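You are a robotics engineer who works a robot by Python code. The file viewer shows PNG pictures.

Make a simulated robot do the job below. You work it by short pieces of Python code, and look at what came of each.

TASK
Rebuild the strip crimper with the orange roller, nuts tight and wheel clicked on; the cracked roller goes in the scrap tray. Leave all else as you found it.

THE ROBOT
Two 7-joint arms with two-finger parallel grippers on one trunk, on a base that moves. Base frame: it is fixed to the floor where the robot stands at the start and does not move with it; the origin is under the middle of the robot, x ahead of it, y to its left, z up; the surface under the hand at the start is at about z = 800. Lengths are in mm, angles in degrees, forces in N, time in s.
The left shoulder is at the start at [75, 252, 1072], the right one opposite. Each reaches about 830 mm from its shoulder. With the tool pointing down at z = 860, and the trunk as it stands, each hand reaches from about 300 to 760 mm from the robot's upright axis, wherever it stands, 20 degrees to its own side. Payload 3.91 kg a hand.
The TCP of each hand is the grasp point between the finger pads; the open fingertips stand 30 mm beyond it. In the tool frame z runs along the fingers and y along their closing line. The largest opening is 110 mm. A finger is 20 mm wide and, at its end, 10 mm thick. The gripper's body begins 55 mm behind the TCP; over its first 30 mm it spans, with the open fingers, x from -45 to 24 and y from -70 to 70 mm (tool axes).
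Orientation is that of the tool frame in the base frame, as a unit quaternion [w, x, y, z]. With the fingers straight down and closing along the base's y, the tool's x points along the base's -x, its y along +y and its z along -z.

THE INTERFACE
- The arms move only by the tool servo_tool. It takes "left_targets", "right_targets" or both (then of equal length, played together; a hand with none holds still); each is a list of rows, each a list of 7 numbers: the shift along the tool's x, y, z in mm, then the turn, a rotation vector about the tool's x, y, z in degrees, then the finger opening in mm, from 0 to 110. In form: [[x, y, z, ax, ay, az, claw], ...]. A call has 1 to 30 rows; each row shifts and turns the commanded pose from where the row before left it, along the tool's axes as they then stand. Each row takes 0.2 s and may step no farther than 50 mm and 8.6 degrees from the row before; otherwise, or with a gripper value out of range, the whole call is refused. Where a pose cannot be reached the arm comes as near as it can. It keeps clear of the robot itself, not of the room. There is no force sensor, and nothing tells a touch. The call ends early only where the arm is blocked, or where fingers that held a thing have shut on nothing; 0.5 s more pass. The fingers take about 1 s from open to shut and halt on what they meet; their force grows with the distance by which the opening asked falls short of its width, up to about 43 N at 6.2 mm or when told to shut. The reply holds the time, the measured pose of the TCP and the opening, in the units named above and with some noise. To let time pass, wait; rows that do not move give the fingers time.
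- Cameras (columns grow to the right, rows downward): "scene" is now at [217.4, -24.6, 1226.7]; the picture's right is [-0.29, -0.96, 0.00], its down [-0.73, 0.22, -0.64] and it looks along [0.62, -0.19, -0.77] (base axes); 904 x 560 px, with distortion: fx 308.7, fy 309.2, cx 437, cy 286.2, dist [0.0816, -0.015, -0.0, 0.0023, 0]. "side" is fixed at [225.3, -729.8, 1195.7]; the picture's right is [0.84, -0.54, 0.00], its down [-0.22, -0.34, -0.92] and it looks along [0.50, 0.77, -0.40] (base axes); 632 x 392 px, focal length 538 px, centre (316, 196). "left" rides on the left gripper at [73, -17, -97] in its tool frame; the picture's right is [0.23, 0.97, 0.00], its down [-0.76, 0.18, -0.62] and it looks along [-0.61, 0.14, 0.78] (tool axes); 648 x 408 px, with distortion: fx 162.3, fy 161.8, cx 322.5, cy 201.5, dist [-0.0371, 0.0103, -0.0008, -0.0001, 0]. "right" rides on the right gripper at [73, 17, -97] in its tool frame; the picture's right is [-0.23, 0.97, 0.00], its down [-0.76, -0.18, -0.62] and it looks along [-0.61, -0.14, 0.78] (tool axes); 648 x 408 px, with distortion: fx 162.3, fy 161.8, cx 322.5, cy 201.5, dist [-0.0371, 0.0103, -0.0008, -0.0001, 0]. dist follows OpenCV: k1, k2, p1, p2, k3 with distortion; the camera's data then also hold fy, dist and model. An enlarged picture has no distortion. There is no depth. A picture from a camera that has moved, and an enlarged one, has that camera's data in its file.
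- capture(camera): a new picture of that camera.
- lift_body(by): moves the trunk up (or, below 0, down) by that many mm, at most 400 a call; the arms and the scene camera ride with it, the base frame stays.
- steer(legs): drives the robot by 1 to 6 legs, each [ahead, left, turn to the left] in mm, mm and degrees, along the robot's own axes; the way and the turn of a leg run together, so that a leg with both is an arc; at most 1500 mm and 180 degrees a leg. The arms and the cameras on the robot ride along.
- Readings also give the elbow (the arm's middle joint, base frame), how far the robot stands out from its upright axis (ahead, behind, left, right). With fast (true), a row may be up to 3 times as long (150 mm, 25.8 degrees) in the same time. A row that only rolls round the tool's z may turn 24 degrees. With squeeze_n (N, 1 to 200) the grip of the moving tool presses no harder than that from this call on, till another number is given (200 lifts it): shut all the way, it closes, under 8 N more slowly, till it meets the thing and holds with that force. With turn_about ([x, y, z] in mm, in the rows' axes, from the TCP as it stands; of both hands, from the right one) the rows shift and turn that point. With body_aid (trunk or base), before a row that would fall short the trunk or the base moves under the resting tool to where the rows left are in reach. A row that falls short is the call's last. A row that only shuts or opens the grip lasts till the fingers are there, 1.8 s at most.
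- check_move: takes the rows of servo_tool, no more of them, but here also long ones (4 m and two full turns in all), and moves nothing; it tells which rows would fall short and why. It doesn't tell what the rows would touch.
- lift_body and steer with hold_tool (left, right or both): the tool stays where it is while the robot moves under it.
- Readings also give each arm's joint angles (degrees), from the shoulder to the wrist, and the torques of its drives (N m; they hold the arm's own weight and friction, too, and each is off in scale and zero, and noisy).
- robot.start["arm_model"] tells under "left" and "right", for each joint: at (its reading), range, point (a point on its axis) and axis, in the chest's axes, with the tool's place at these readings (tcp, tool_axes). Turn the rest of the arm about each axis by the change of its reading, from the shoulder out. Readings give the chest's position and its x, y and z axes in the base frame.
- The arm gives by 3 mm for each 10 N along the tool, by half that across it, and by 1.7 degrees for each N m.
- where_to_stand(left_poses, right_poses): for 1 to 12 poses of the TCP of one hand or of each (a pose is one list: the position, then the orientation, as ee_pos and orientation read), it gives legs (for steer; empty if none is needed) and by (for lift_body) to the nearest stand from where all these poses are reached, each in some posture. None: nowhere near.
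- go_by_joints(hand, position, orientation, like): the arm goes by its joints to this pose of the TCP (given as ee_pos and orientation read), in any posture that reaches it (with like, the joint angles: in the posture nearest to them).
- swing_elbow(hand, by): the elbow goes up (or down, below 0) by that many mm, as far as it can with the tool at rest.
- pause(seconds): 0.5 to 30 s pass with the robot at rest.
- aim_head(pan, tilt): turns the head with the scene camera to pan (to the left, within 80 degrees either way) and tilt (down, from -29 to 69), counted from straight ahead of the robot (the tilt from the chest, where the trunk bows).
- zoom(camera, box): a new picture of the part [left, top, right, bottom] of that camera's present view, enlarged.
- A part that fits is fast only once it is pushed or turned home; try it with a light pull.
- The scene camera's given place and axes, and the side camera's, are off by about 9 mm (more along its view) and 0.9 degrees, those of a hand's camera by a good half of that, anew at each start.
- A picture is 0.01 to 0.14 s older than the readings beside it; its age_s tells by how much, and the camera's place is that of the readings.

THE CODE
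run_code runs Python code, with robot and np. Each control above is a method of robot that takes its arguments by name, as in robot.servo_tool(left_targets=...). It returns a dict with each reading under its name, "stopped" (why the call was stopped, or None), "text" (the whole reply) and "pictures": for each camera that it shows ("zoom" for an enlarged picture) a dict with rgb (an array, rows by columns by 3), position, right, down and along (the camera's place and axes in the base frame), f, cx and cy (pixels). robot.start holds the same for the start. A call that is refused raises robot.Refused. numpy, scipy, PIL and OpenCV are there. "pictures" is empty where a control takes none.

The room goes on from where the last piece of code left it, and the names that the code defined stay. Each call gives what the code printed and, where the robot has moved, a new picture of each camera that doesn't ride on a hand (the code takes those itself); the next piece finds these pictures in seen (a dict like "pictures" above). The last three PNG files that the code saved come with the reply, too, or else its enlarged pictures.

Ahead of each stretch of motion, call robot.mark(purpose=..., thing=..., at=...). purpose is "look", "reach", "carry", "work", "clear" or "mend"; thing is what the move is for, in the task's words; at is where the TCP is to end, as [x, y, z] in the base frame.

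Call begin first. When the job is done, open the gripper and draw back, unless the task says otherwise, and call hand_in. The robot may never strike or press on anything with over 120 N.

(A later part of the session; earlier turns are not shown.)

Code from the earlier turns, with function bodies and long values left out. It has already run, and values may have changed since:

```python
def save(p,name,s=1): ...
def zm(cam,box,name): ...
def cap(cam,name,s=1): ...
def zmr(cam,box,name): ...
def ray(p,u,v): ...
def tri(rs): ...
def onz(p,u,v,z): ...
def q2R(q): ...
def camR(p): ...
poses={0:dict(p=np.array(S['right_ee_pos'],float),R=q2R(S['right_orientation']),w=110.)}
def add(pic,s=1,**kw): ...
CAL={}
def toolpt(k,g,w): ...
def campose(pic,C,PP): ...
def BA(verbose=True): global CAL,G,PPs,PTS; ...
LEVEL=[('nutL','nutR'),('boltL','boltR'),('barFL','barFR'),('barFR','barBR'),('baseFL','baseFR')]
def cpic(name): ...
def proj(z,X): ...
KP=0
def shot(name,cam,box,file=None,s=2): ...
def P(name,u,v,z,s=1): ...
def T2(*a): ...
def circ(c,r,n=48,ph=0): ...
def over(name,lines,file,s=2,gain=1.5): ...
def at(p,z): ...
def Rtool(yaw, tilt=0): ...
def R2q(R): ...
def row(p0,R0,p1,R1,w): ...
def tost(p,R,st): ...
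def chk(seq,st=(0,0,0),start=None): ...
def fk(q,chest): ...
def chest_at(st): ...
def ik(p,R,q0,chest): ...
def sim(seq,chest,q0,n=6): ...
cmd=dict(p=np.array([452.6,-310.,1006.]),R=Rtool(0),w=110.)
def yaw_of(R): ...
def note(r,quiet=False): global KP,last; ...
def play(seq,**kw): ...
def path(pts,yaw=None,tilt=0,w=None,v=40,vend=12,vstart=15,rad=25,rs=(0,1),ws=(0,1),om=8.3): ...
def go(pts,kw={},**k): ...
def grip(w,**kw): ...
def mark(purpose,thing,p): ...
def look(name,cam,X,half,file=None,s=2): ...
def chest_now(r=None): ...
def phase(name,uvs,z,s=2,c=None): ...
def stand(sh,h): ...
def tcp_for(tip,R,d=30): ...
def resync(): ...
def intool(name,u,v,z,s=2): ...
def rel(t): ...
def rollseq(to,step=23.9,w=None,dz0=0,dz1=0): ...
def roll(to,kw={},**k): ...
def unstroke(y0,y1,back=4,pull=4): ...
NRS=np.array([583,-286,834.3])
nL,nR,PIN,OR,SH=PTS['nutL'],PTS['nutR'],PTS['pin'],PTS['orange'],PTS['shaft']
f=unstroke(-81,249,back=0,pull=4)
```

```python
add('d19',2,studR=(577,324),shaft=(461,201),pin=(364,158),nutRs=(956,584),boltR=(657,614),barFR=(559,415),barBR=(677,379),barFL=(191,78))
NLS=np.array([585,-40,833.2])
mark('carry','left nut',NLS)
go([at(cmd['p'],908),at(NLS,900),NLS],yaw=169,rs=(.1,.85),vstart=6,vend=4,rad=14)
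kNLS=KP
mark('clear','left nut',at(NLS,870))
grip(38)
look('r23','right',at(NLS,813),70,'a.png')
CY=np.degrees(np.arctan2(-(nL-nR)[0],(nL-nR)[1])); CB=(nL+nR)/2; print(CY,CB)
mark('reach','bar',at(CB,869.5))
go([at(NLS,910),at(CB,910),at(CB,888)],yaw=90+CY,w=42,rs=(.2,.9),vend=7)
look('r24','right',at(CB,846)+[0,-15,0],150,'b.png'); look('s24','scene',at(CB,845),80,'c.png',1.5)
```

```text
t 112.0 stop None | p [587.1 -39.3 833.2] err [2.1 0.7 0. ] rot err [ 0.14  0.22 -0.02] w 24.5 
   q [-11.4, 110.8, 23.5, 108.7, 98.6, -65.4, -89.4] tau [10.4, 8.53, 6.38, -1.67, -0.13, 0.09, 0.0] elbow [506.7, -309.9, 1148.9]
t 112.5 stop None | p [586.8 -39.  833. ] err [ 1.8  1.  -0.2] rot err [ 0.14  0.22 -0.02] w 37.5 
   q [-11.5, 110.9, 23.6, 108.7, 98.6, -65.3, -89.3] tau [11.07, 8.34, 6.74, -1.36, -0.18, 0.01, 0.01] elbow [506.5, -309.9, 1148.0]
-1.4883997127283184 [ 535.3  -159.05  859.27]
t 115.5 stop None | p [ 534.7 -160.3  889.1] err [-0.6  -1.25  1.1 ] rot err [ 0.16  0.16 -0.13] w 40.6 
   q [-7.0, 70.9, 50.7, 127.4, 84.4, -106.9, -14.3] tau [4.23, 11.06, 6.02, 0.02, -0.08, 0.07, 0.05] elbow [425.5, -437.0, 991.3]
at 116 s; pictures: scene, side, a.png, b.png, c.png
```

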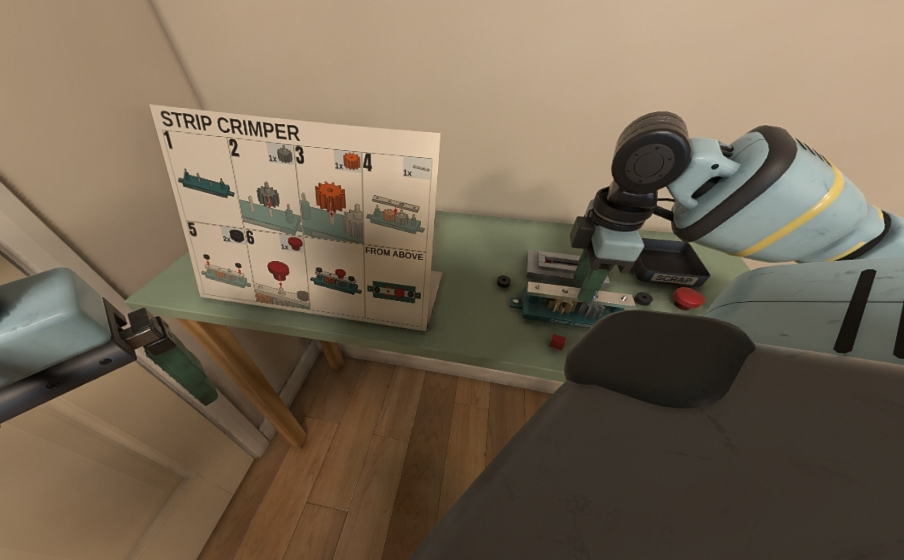

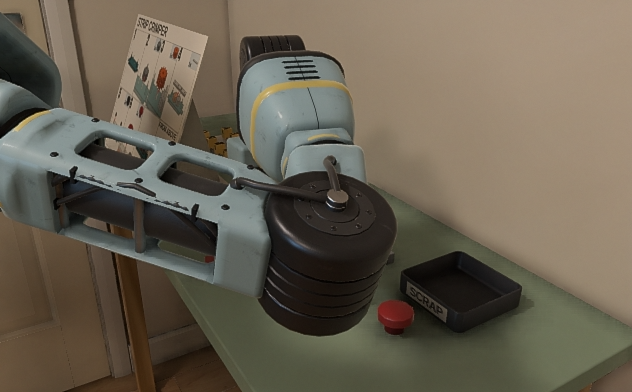

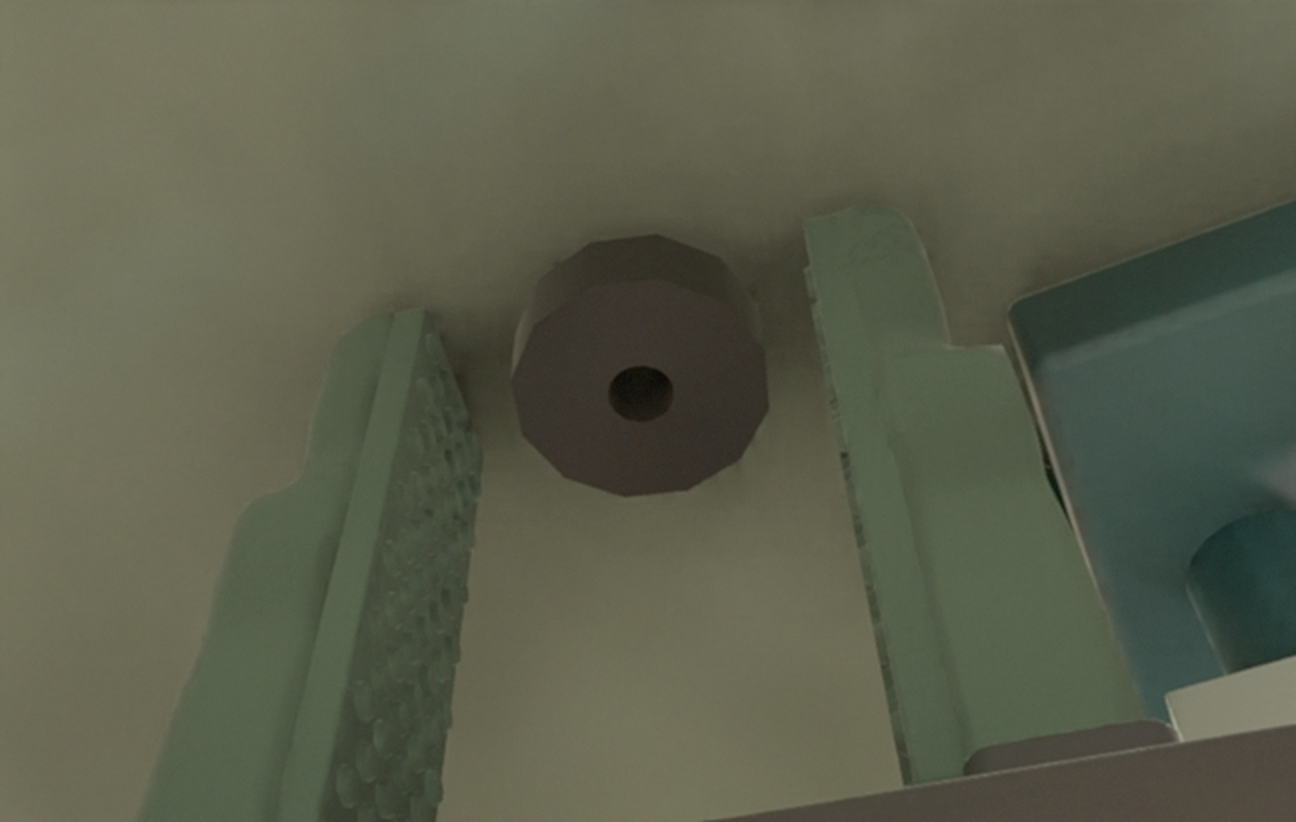

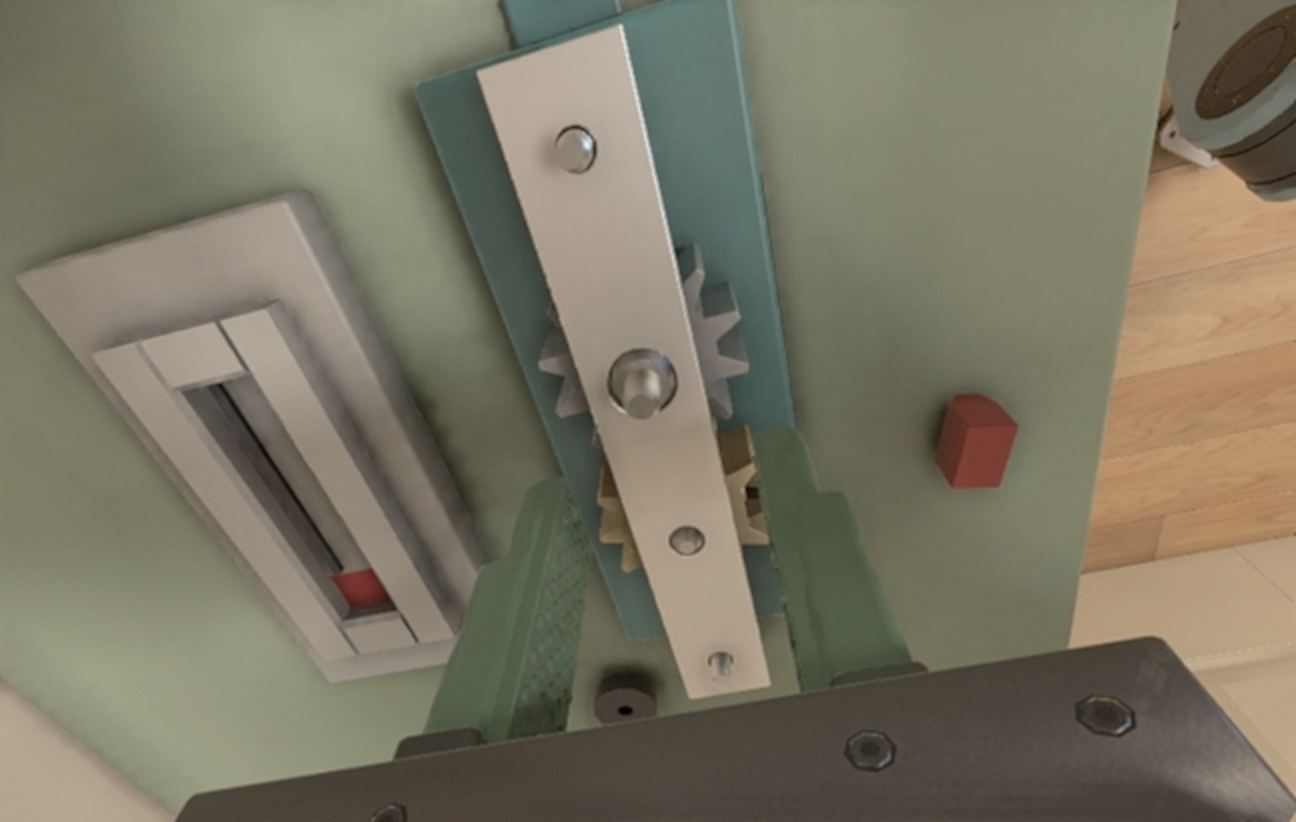

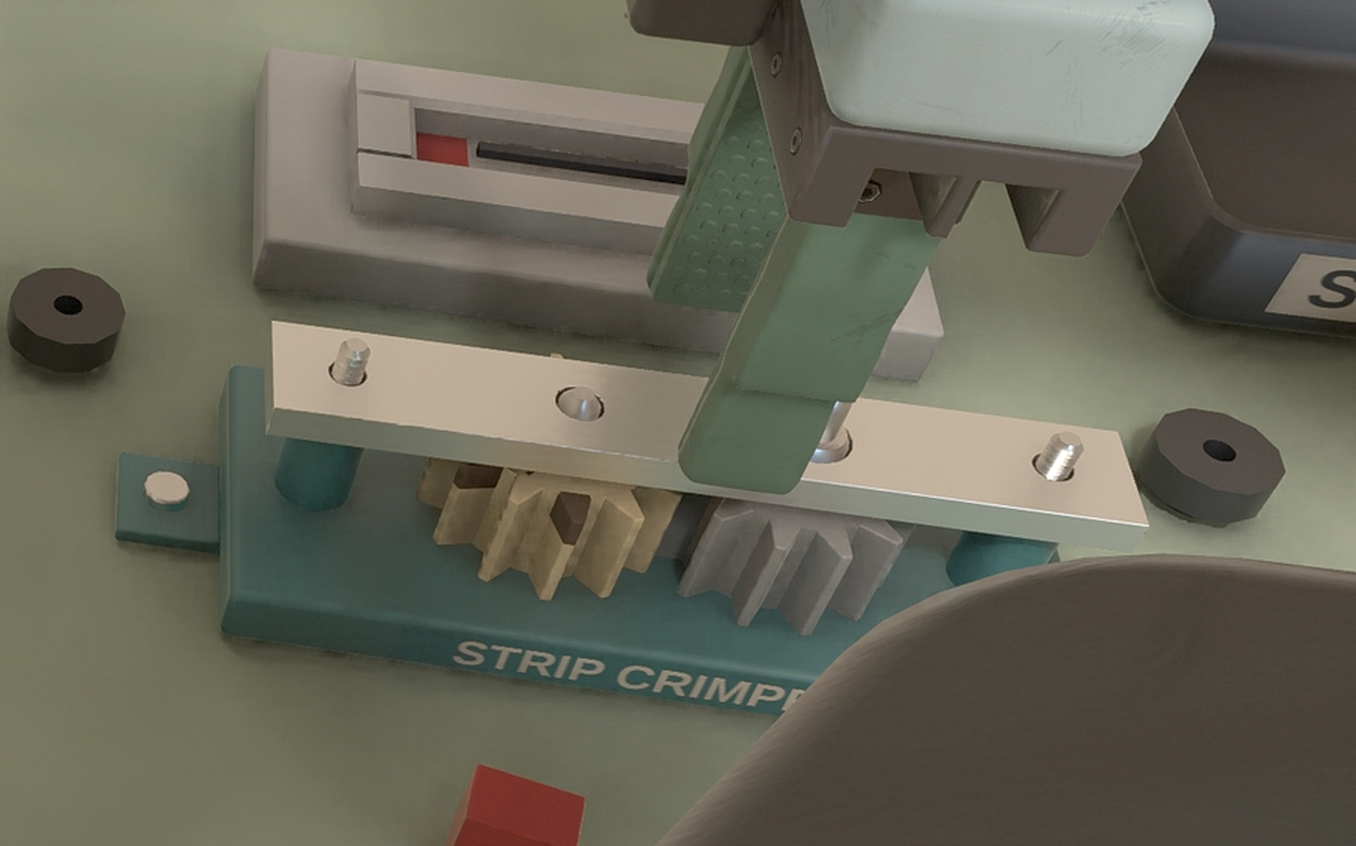

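```python
add('r24',2,studR=(570,153),shaft=(641,403),pin=(686,547),barFR=(621,24),barBR=(477,71),barFL=(770,685),nutLs=(625,710),T_p1=(870,749),T_p2=(1105,715))
add('s24',1.5,studL=(356,345),studR=(1066,439),pin=(583,393),boltL=(166,488),barFL=(273,408),barFR=(1149,524),nutLs=(68,305),nutRs=(1219,450),T_mb=(658,302))
add('r23',2,nutLs=(641,393),T_mf=(424,307),T_pf=(802,222))
LEVEL+=[('studL','studR'),('nutLs','nutRs')]
BA(False); print({k:v for k,v in PTS.items()},PPs[KP][0]-poses[KP]['p'],CAL['right'])
nL,nR,PIN,OR,SH=PTS['nutL'],PTS['nutR'],PTS['pin'],PTS['orange'],PTS['shaft']
CY=np.degrees(np.arctan2(-(nL-nR)[0],(nL-nR)[1])); CB=(nL+nR)/2
print('bar bottom',T2(('s1',791,222,1),('d19',559,450,2),('s24',1127,549,1.5)), 'roller top',T2(('s24',779,545,1.5),('s3',787,591,1.5)))
go([at(CB,869.2)+[.2,.7,0]],yaw=90+CY,vend=5)
look('s25','scene',at(CB,845),60,'a.png',1.5)
```

```text
{'nutL': array([537.2 , -91.28, 859.15]), 'nutR': array([ 533.61, -227.24,  859.09]), 'pin': array([ 536.13, -136.88,  849.02]), 'boltL': array([538.08, -61.96, 805.68]), 'boltR': array([ 532.84, -256.32,  805.69]), 'barFL': array([524.85, -75.81, 845.66]), 'barFR': array([ 520.52, -241.74,  845.79]), 'barBR': array([ 546.15, -242.41,  845.83]), 'baseFL': array([503.5 , -74.11, 812.07]), 'baseFR': array([ 499.49, -242.41,  812.12]), 'orange': array([788.36, 157.02, 823.63]), 'shaft': array([ 534.43, -181.4 ,  859.33]), 'studR': array([ 533.78, -226.97,  853.83]), 'nutRs': array([ 580.86, -286.07,  812.22]), 'nutLs': array([585.93, -39.55, 812.11])} [ 0.3   0.74 -0.29] [ 5.83  2.1  -6.94  0.15 -0.71  0.69]
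bar bottom (array([ 520.69, -241.73,  838.47]), [0.7, 0.2, 0.8]) roller top (array([ 534.98, -185.69,  813.92]), [0.4, 0.4])
t 116.4 stop None | p [ 536.1 -160.3  869.7] err [ 0.49 -1.74  0.5 ] rot err [0.16 0.16 0.06] w 40.6 
   q [-8.0, 70.1, 48.1, 127.1, 81.9, -104.2, -15.2] tau [3.92, 9.77, 6.76, 1.04, -0.17, -0.11, 0.05] elbow [420.8, -434.5, 985.7]
at 116 s; pictures: scene, side, a.png
```

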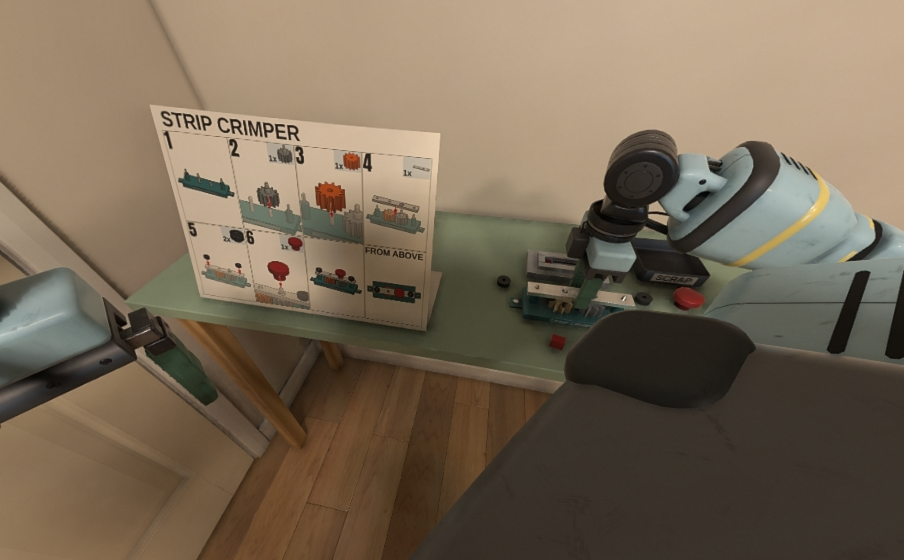

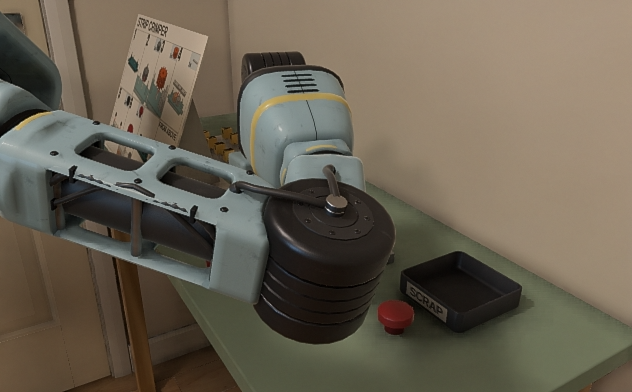

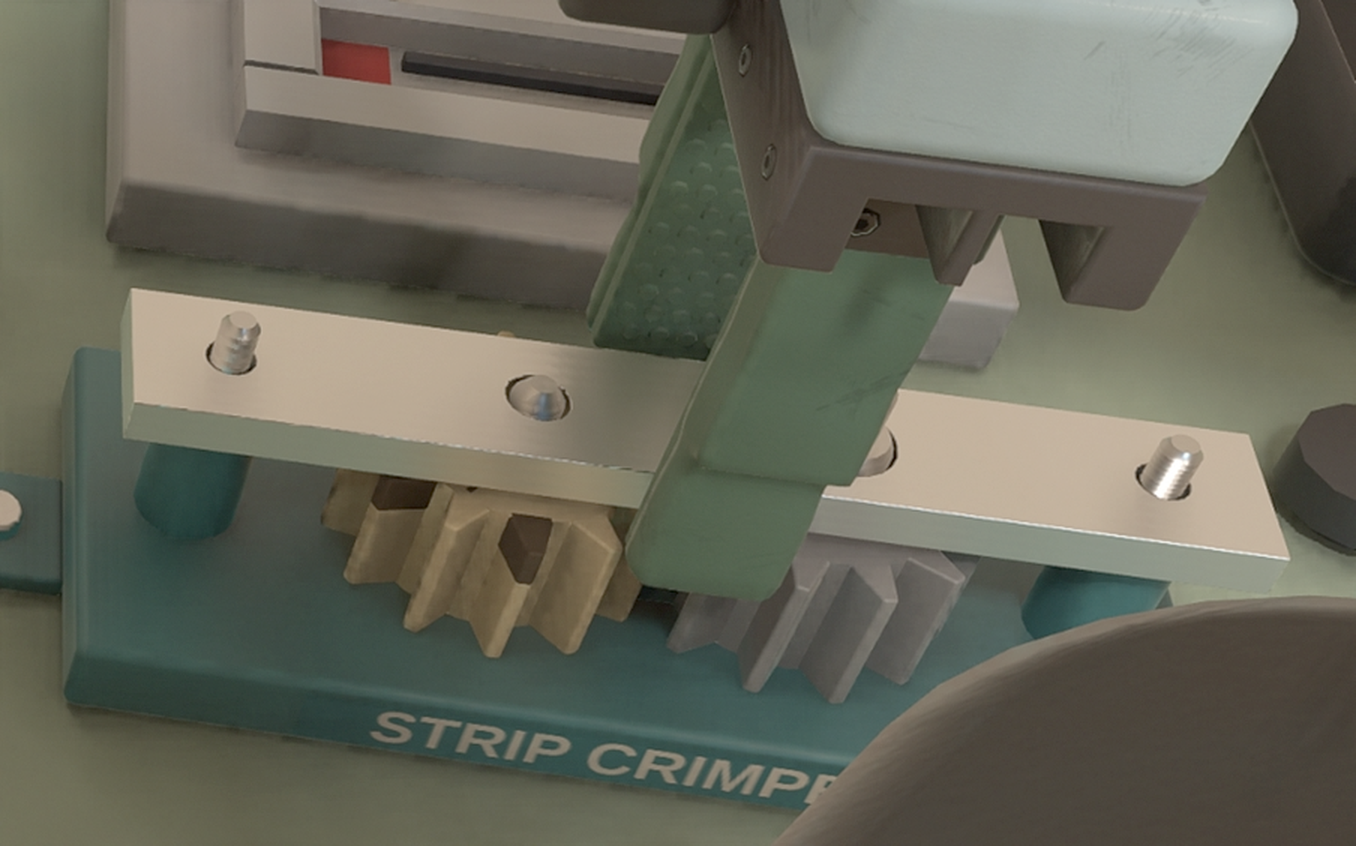

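```python
grip(0); kB=KP; cB=cmd['p'].copy()
shot('r26','right',[200,60,440,240]); over('r26',[],'a.png')
BS=np.array([476,-24,831])
mark('carry','bar',BS)
go([cB+[0,0,32]],v=6,vstart=4,vend=6)
shot('r27','right',[200,60,440,240]); over('r27',[],'b.png'); look('s27','scene',at(CB,855),70,'c.png',1.5)
```

```text
t 116.9 stop None | p [ 536.  -160.4  869.7] err [ 0.39 -1.84  0.5 ] rot err [0.16 0.16 0.06] w 24.9 
   q [-8.0, 70.0, 48.2, 127.1, 81.9, -104.3, -15.2] tau [3.8, 10.65, 6.67, 0.41, -0.04, 0.0, 0.07] elbow [420.8, -434.5, 985.7]
t 118.5 stop None | p [ 535.2 -159.2  902.3] err [-0.41 -0.64  1.1 ] rot err [ 0.16  0.16 -0.11] w 24.9 
   q [-10.0, 72.7, 54.5, 127.1, 86.7, -106.8, -13.8] tau [4.13, 10.64, 6.47, -0.04, -0.03, -0.06, 0.07] elbow [432.3, -435.1, 1001.2]
at 119 s; pictures: scene, side, a.png, b.png, c.png
```

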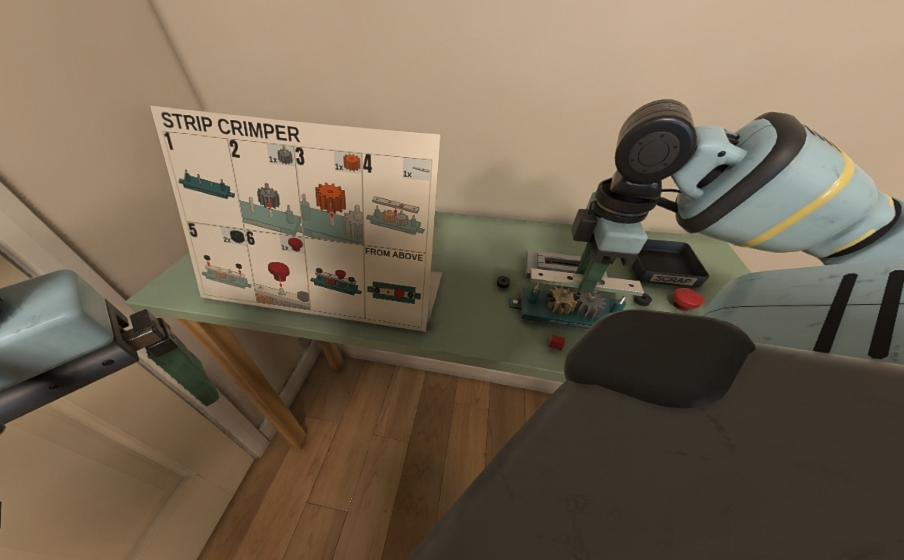

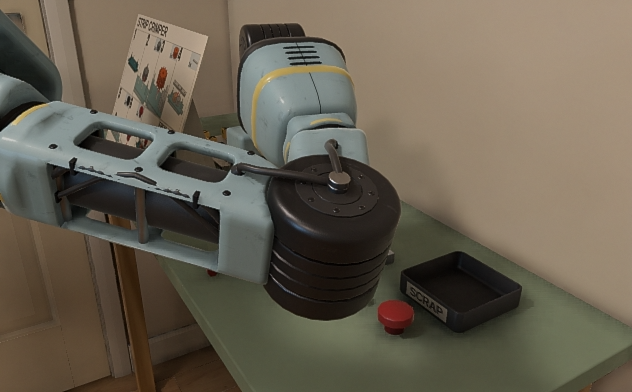

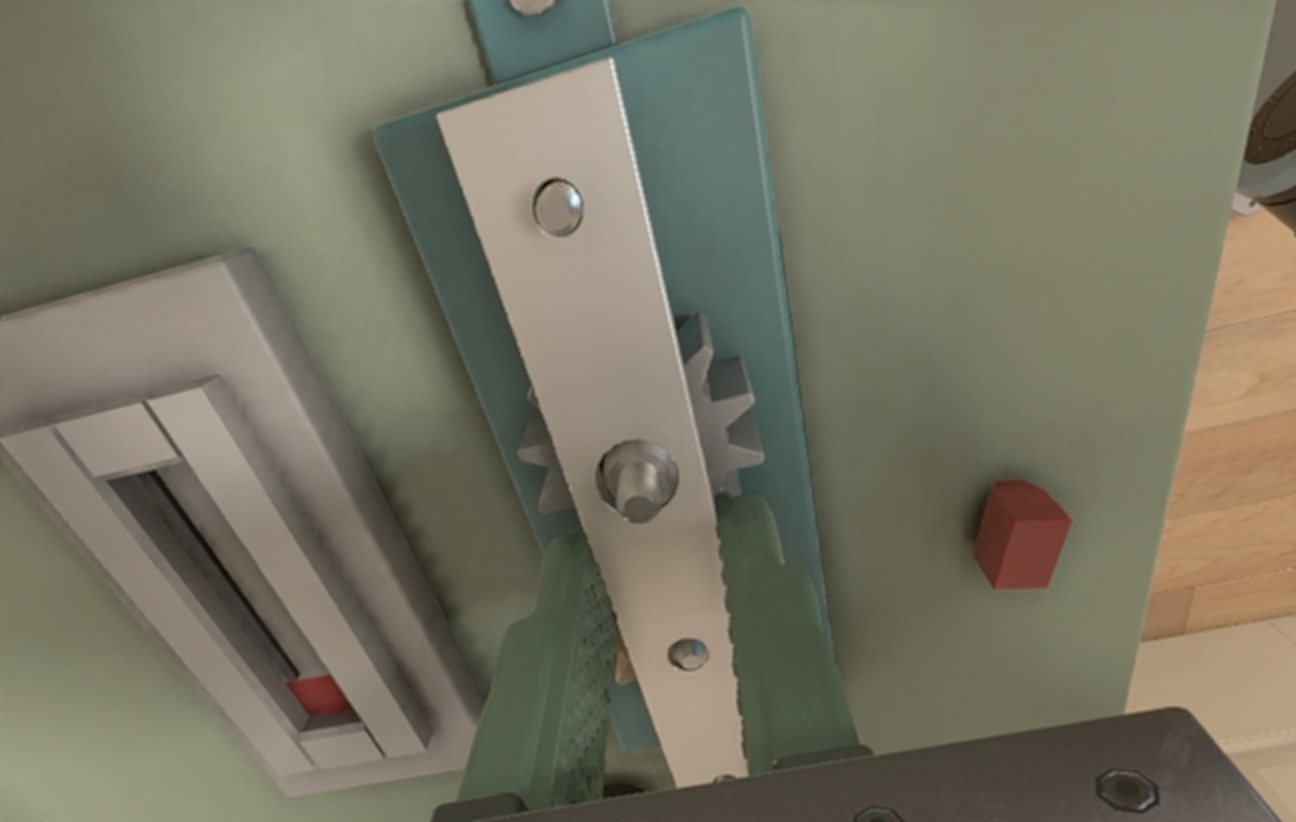

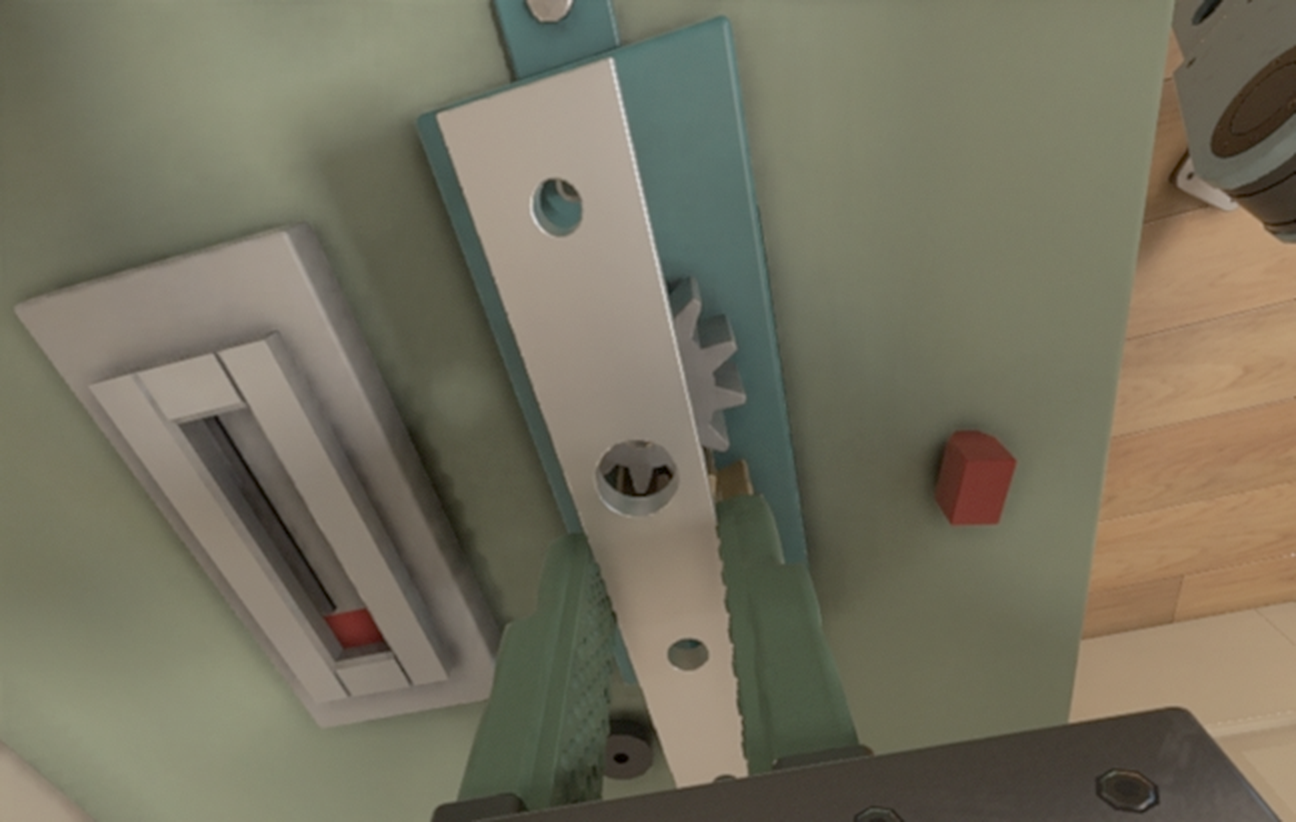

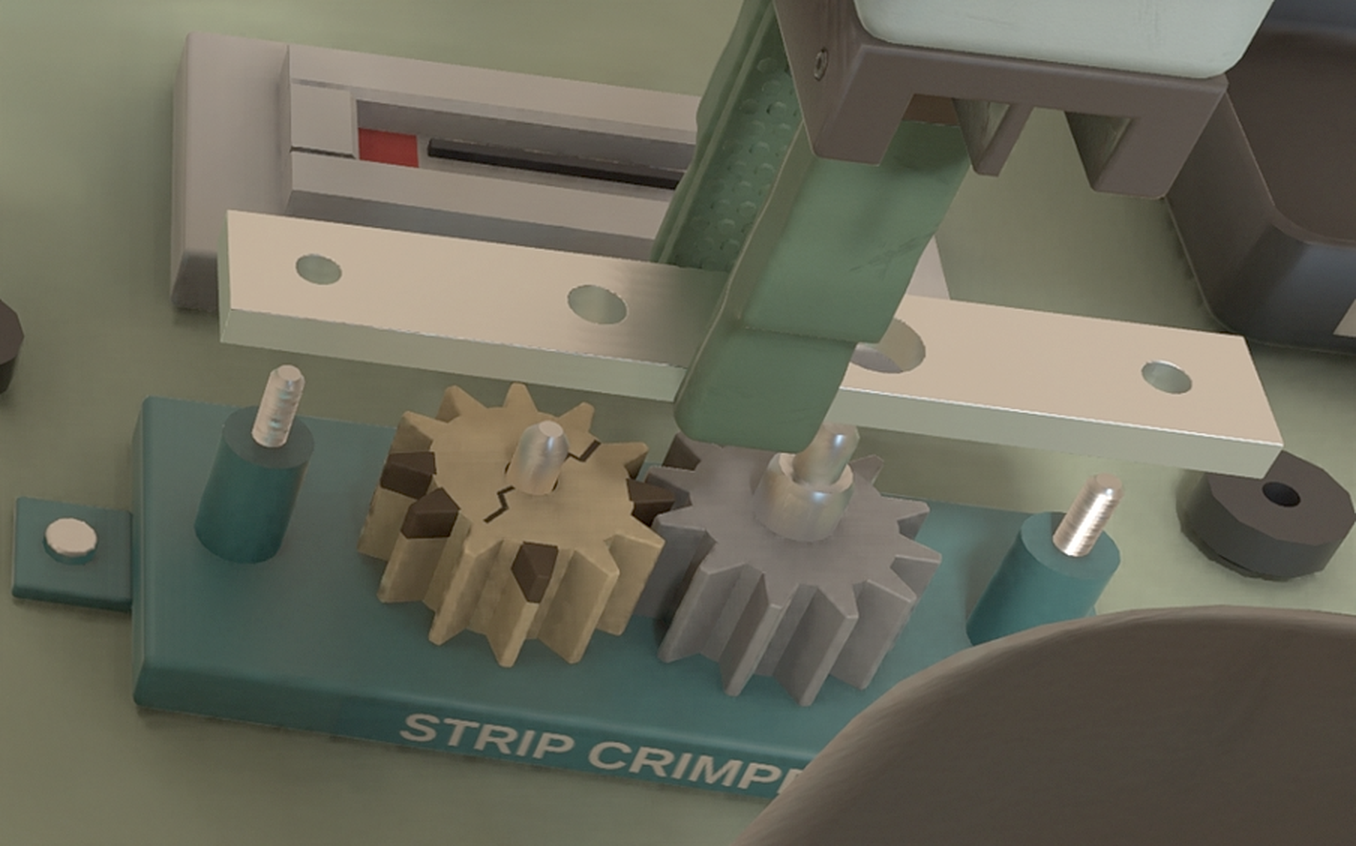

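```python
print('red block',[P('s19',*uv,822,1.5) for uv in [(372,688),(453,713),(448,757),(361,730)]], T2(('s19',372,688,1.5),('r19',221,424,2)))
phase('s27',[(452,386),(519,384),(588,404),(645,445),(660,545),(614,561),(470,550),(404,414)],834,1.5,PIN)
phase('s27',[(650,472),(656,520),(705,572),(777,606),(853,616),(916,598),(939,558),(927,506),(879,458)],834,1.5,SH)
BS=np.array([479,-19,830.1])
print(chk([(at(BS,901),cmd['R']),(BS,cmd['R'])],start=(cmd['p'],cmd['R']))['text'])
mark('carry','bar',BS)
go([at(BS,903),at(BS,836)],vend=6,rad=22)
shot('r28','right',[200,60,440,240]); over('r28',[],'a.png'); look('s28','scene',at(BS,810),80,'b.png',1.5); look('d28','side',at(BS,810),70,'c.png')
```

```text
red block [array([ 459.47, -115.96,  822.  ]), array([ 454.96, -134.87,  822.  ]), array([ 441.33, -132.04,  822.  ]), array([ 445.97, -112.07,  822.  ])] (array([ 460.63, -116.01,  820.23]), [0.5, 0.5])
centre [ 536.13 -136.88  834.  ] r [26.7 27.3 27.8 27.2 24.1 20.5 20.5 25.1] ang [22.5 25.6 29.7  2.9  4.6 10.3 26.7 21.5] phase -1.9192670756372594
centre [ 534.43 -181.4   834.  ] r [23.8 22.7 21.2 20.7 21.6 23.7 25.3 27.2 28.1] ang [ 6.4  6.4 11.2 16.1 20.3 23.5 21.7 19.6 15.9] phase -12.980151203774286
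every row is in reach
t 120.6 stop None | p [479.3 -20.  837. ] err [ 0.3 -1.   1. ] rot err [0.16 0.16 0.06] w 24.9 
   q [-24.1, 107.5, 41.7, 127.6, 88.7, -71.8, 13.6] tau [8.93, 5.79, 6.52, -0.39, -0.14, 0.04, 0.1] elbow [511.4, -311.4, 1120.1]
at 121 s; pictures: scene, side, a.png, b.png, c.png
```

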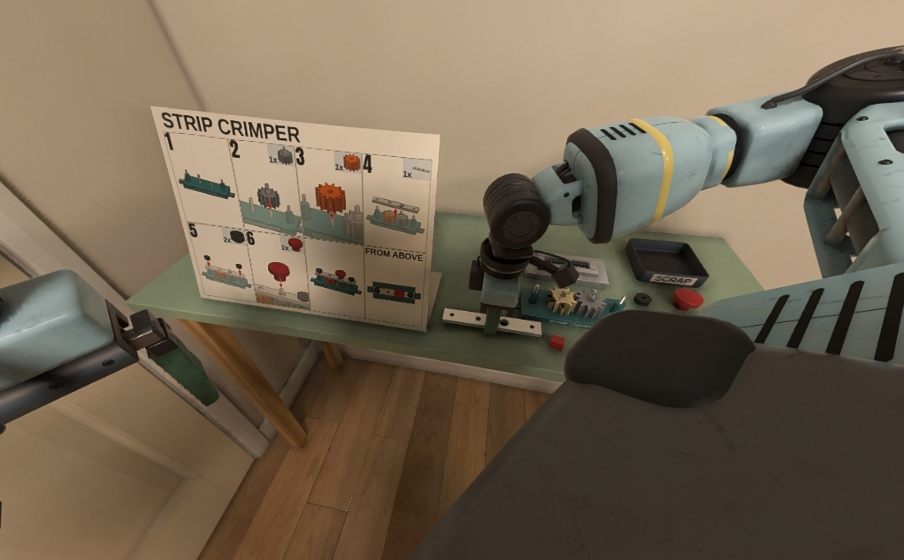

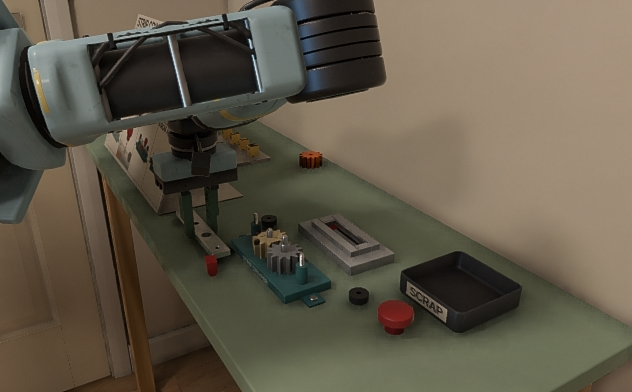

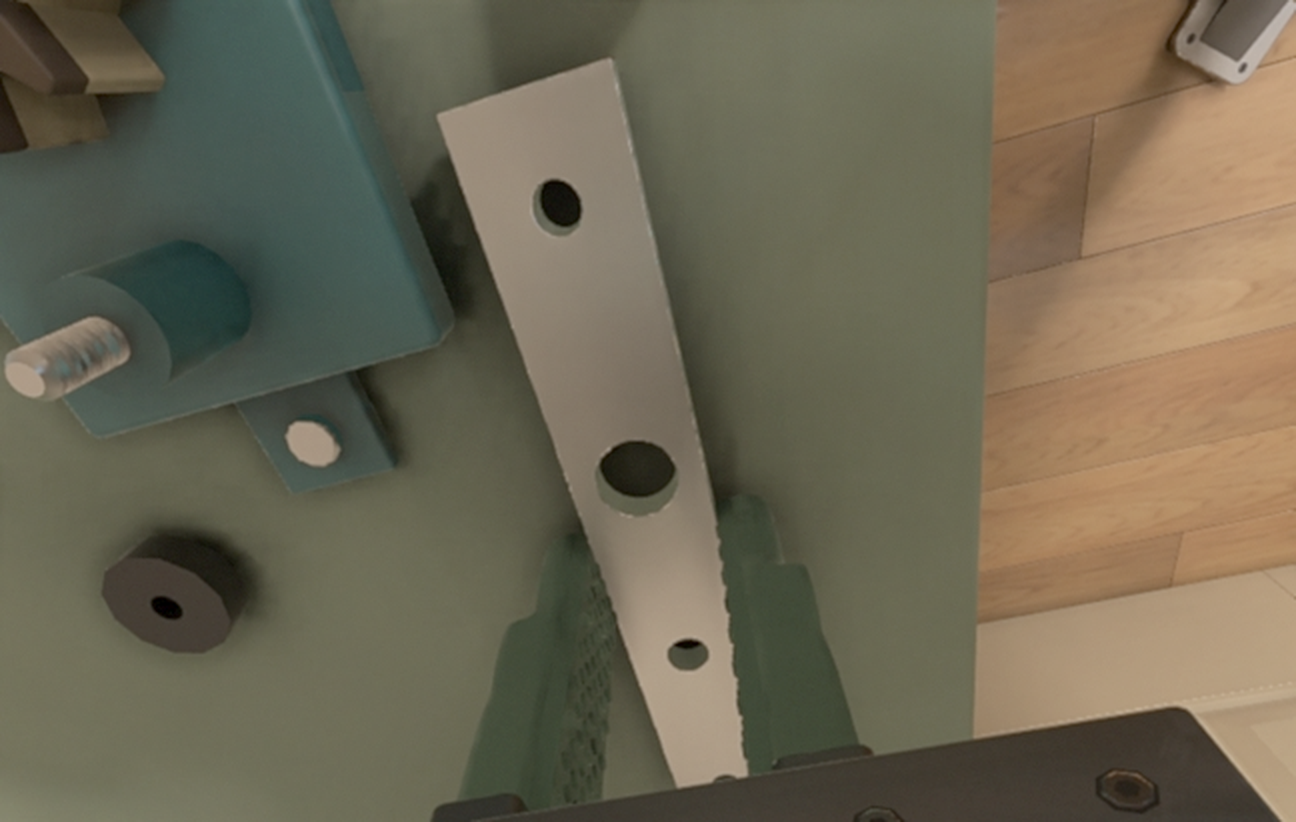

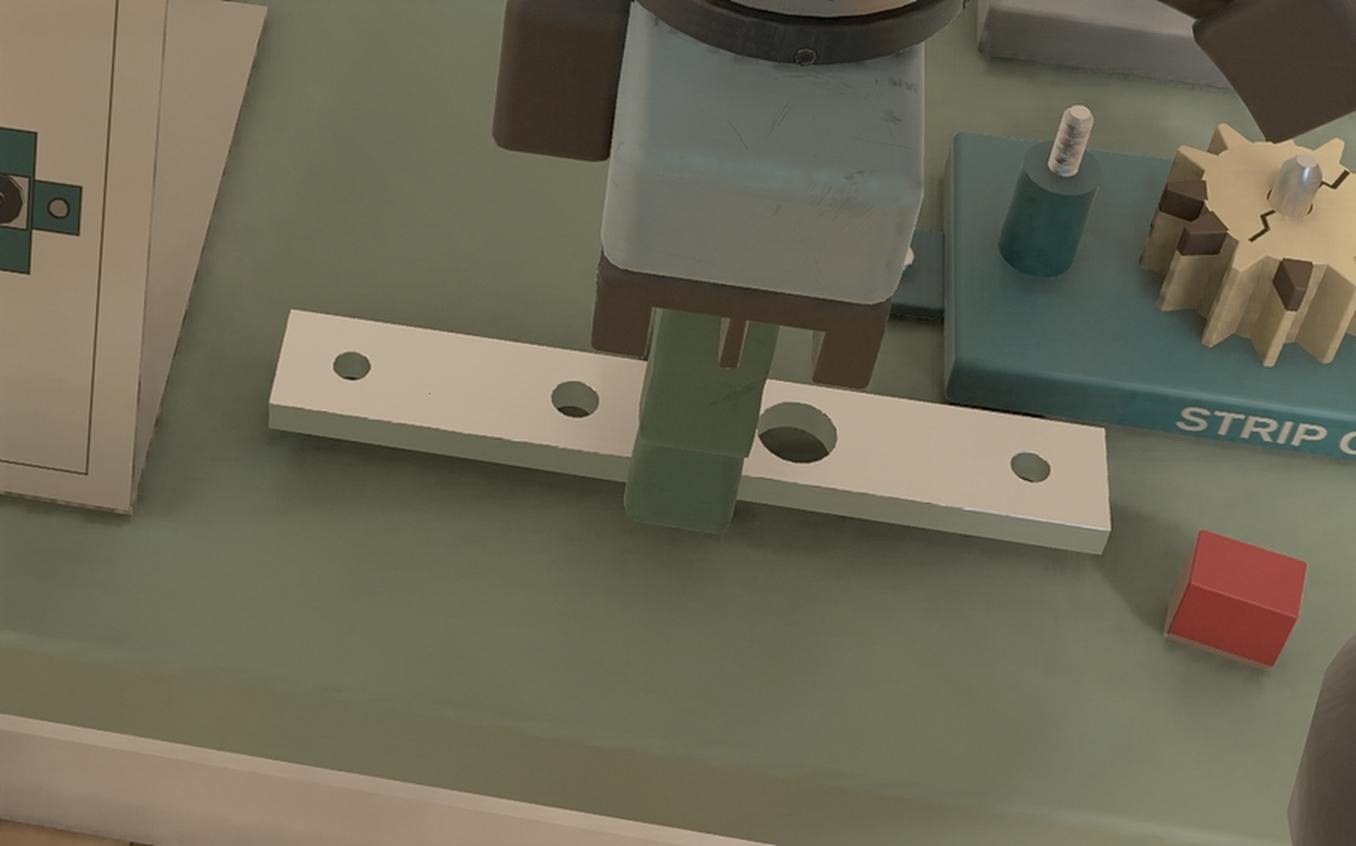

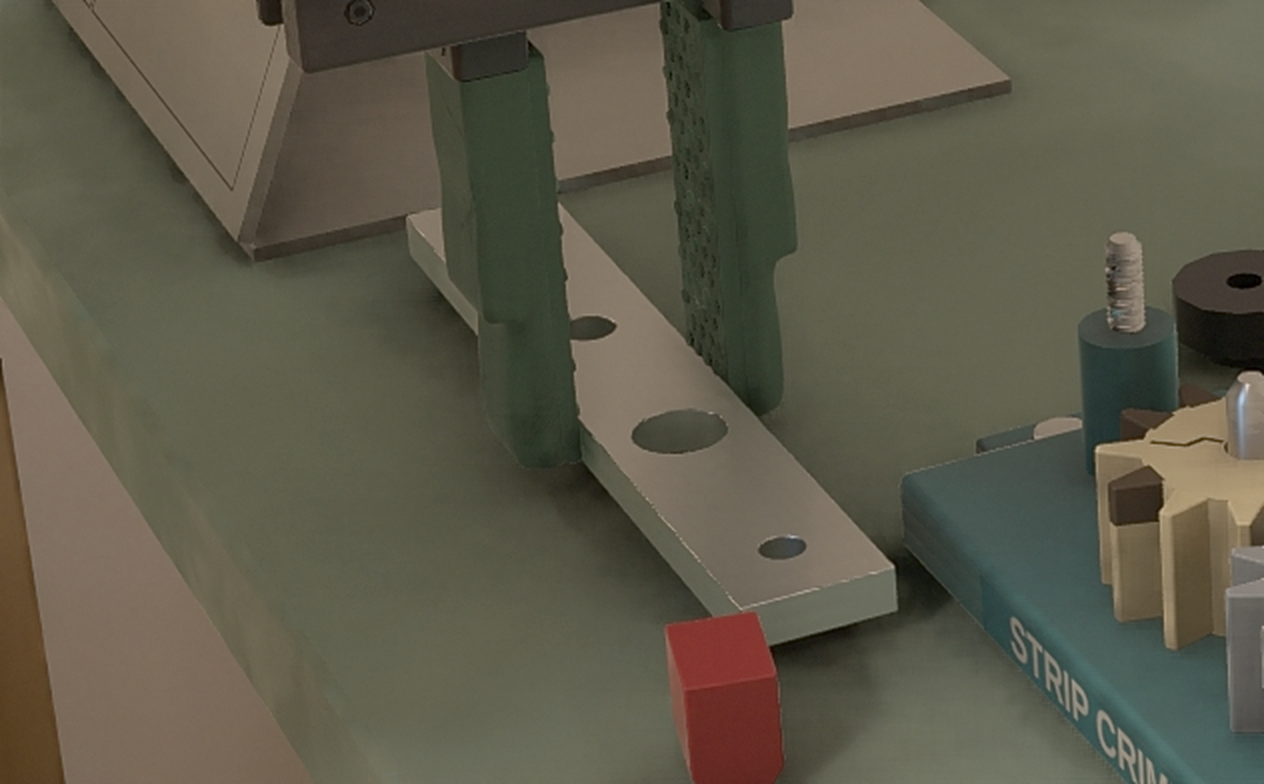

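```python
look('d28b','side',at(CB,835),58,'c.png'); look('d28c','side',OR,53)
phase('s27',[(452,386),(519,384),(588,404),(645,445),(660,545),(614,561),(470,550),(404,414)],837,1.5,PIN)
phase('s27',[(650,472),(656,520),(705,572),(777,606),(853,616),(916,598),(939,558),(927,506),(879,458)],837,1.5,SH)
go([at(BS,829.7)],vend=4); kBS=KP
mark('clear','bar',at(BS,870))
grip(40)
shot('r29','right',[200,60,440,240])
mark('reach','cracked roller',at(PIN,850))
go([at(BS,908),at(PIN,908),at(PIN,878)],yaw=73,w=62,rs=(.3,.9),ws=(.25,.8),vend=8,rad=22)
look('r30','right',at(PIN,837)+[0,-15,0],100,'a.png'); look('s30','scene',[510,-80,830],110,'b.png',1.5)
```

```text
centre [ 536.13 -136.88  837.  ] r [24.1 24.  24.3 24.4 24.4 22.1 23.7 24.1] ang [27.9 27.8 28.4 28.3 26.8  2.7 28.4 29.1] phase -1.3785237113050073
centre [ 534.43 -181.4   837.  ] r [24.1 24.5 24.3 23.9 24.  24.4 24.3 24.6 24.6] ang [14.6 13.2 14.3 14.3 14.3 15.5 13.9 14.  13.4] phase 14.1647867939017
t 121.1 stop None | p [478.8 -18.9 829.3] err [-0.2  0.1 -0.4] rot err [0.16 0.16 0.06] w 24.9 
   q [-24.9, 107.9, 41.3, 127.4, 88.0, -70.8, 13.9] tau [8.65, 5.79, 5.75, -0.47, -0.17, 0.17, 0.13] elbow [511.9, -312.2, 1120.1]
t 121.7 stop None | p [478.7 -18.8 829.3] err [-0.3  0.2 -0.4] rot err [0.24 0.08 0.06] w 40.0 
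   q [-24.9, 107.9, 41.3, 127.4, 87.9, -70.8, 14.0] tau [9.78, 5.71, 5.98, -0.81, -0.01, -0.01, 0.01] elbow [515.5, -308.9, 1120.0]
t 123.7 stop None | p [ 536.9 -138.4  877.8] err [ 0.77 -1.52 -0.2 ] rot err [-0.04  0.25 -0.25] w 61.9 
   q [-10.0, 76.3, 48.0, 126.4, 85.1, -100.5, 4.7] tau [4.94, 9.81, 6.59, 0.52, -0.08, 0.02, 0.06] elbow [442.4, -427.4, 1011.3]
at 124 s; pictures: scene, side, c.png, a.png, b.png
```

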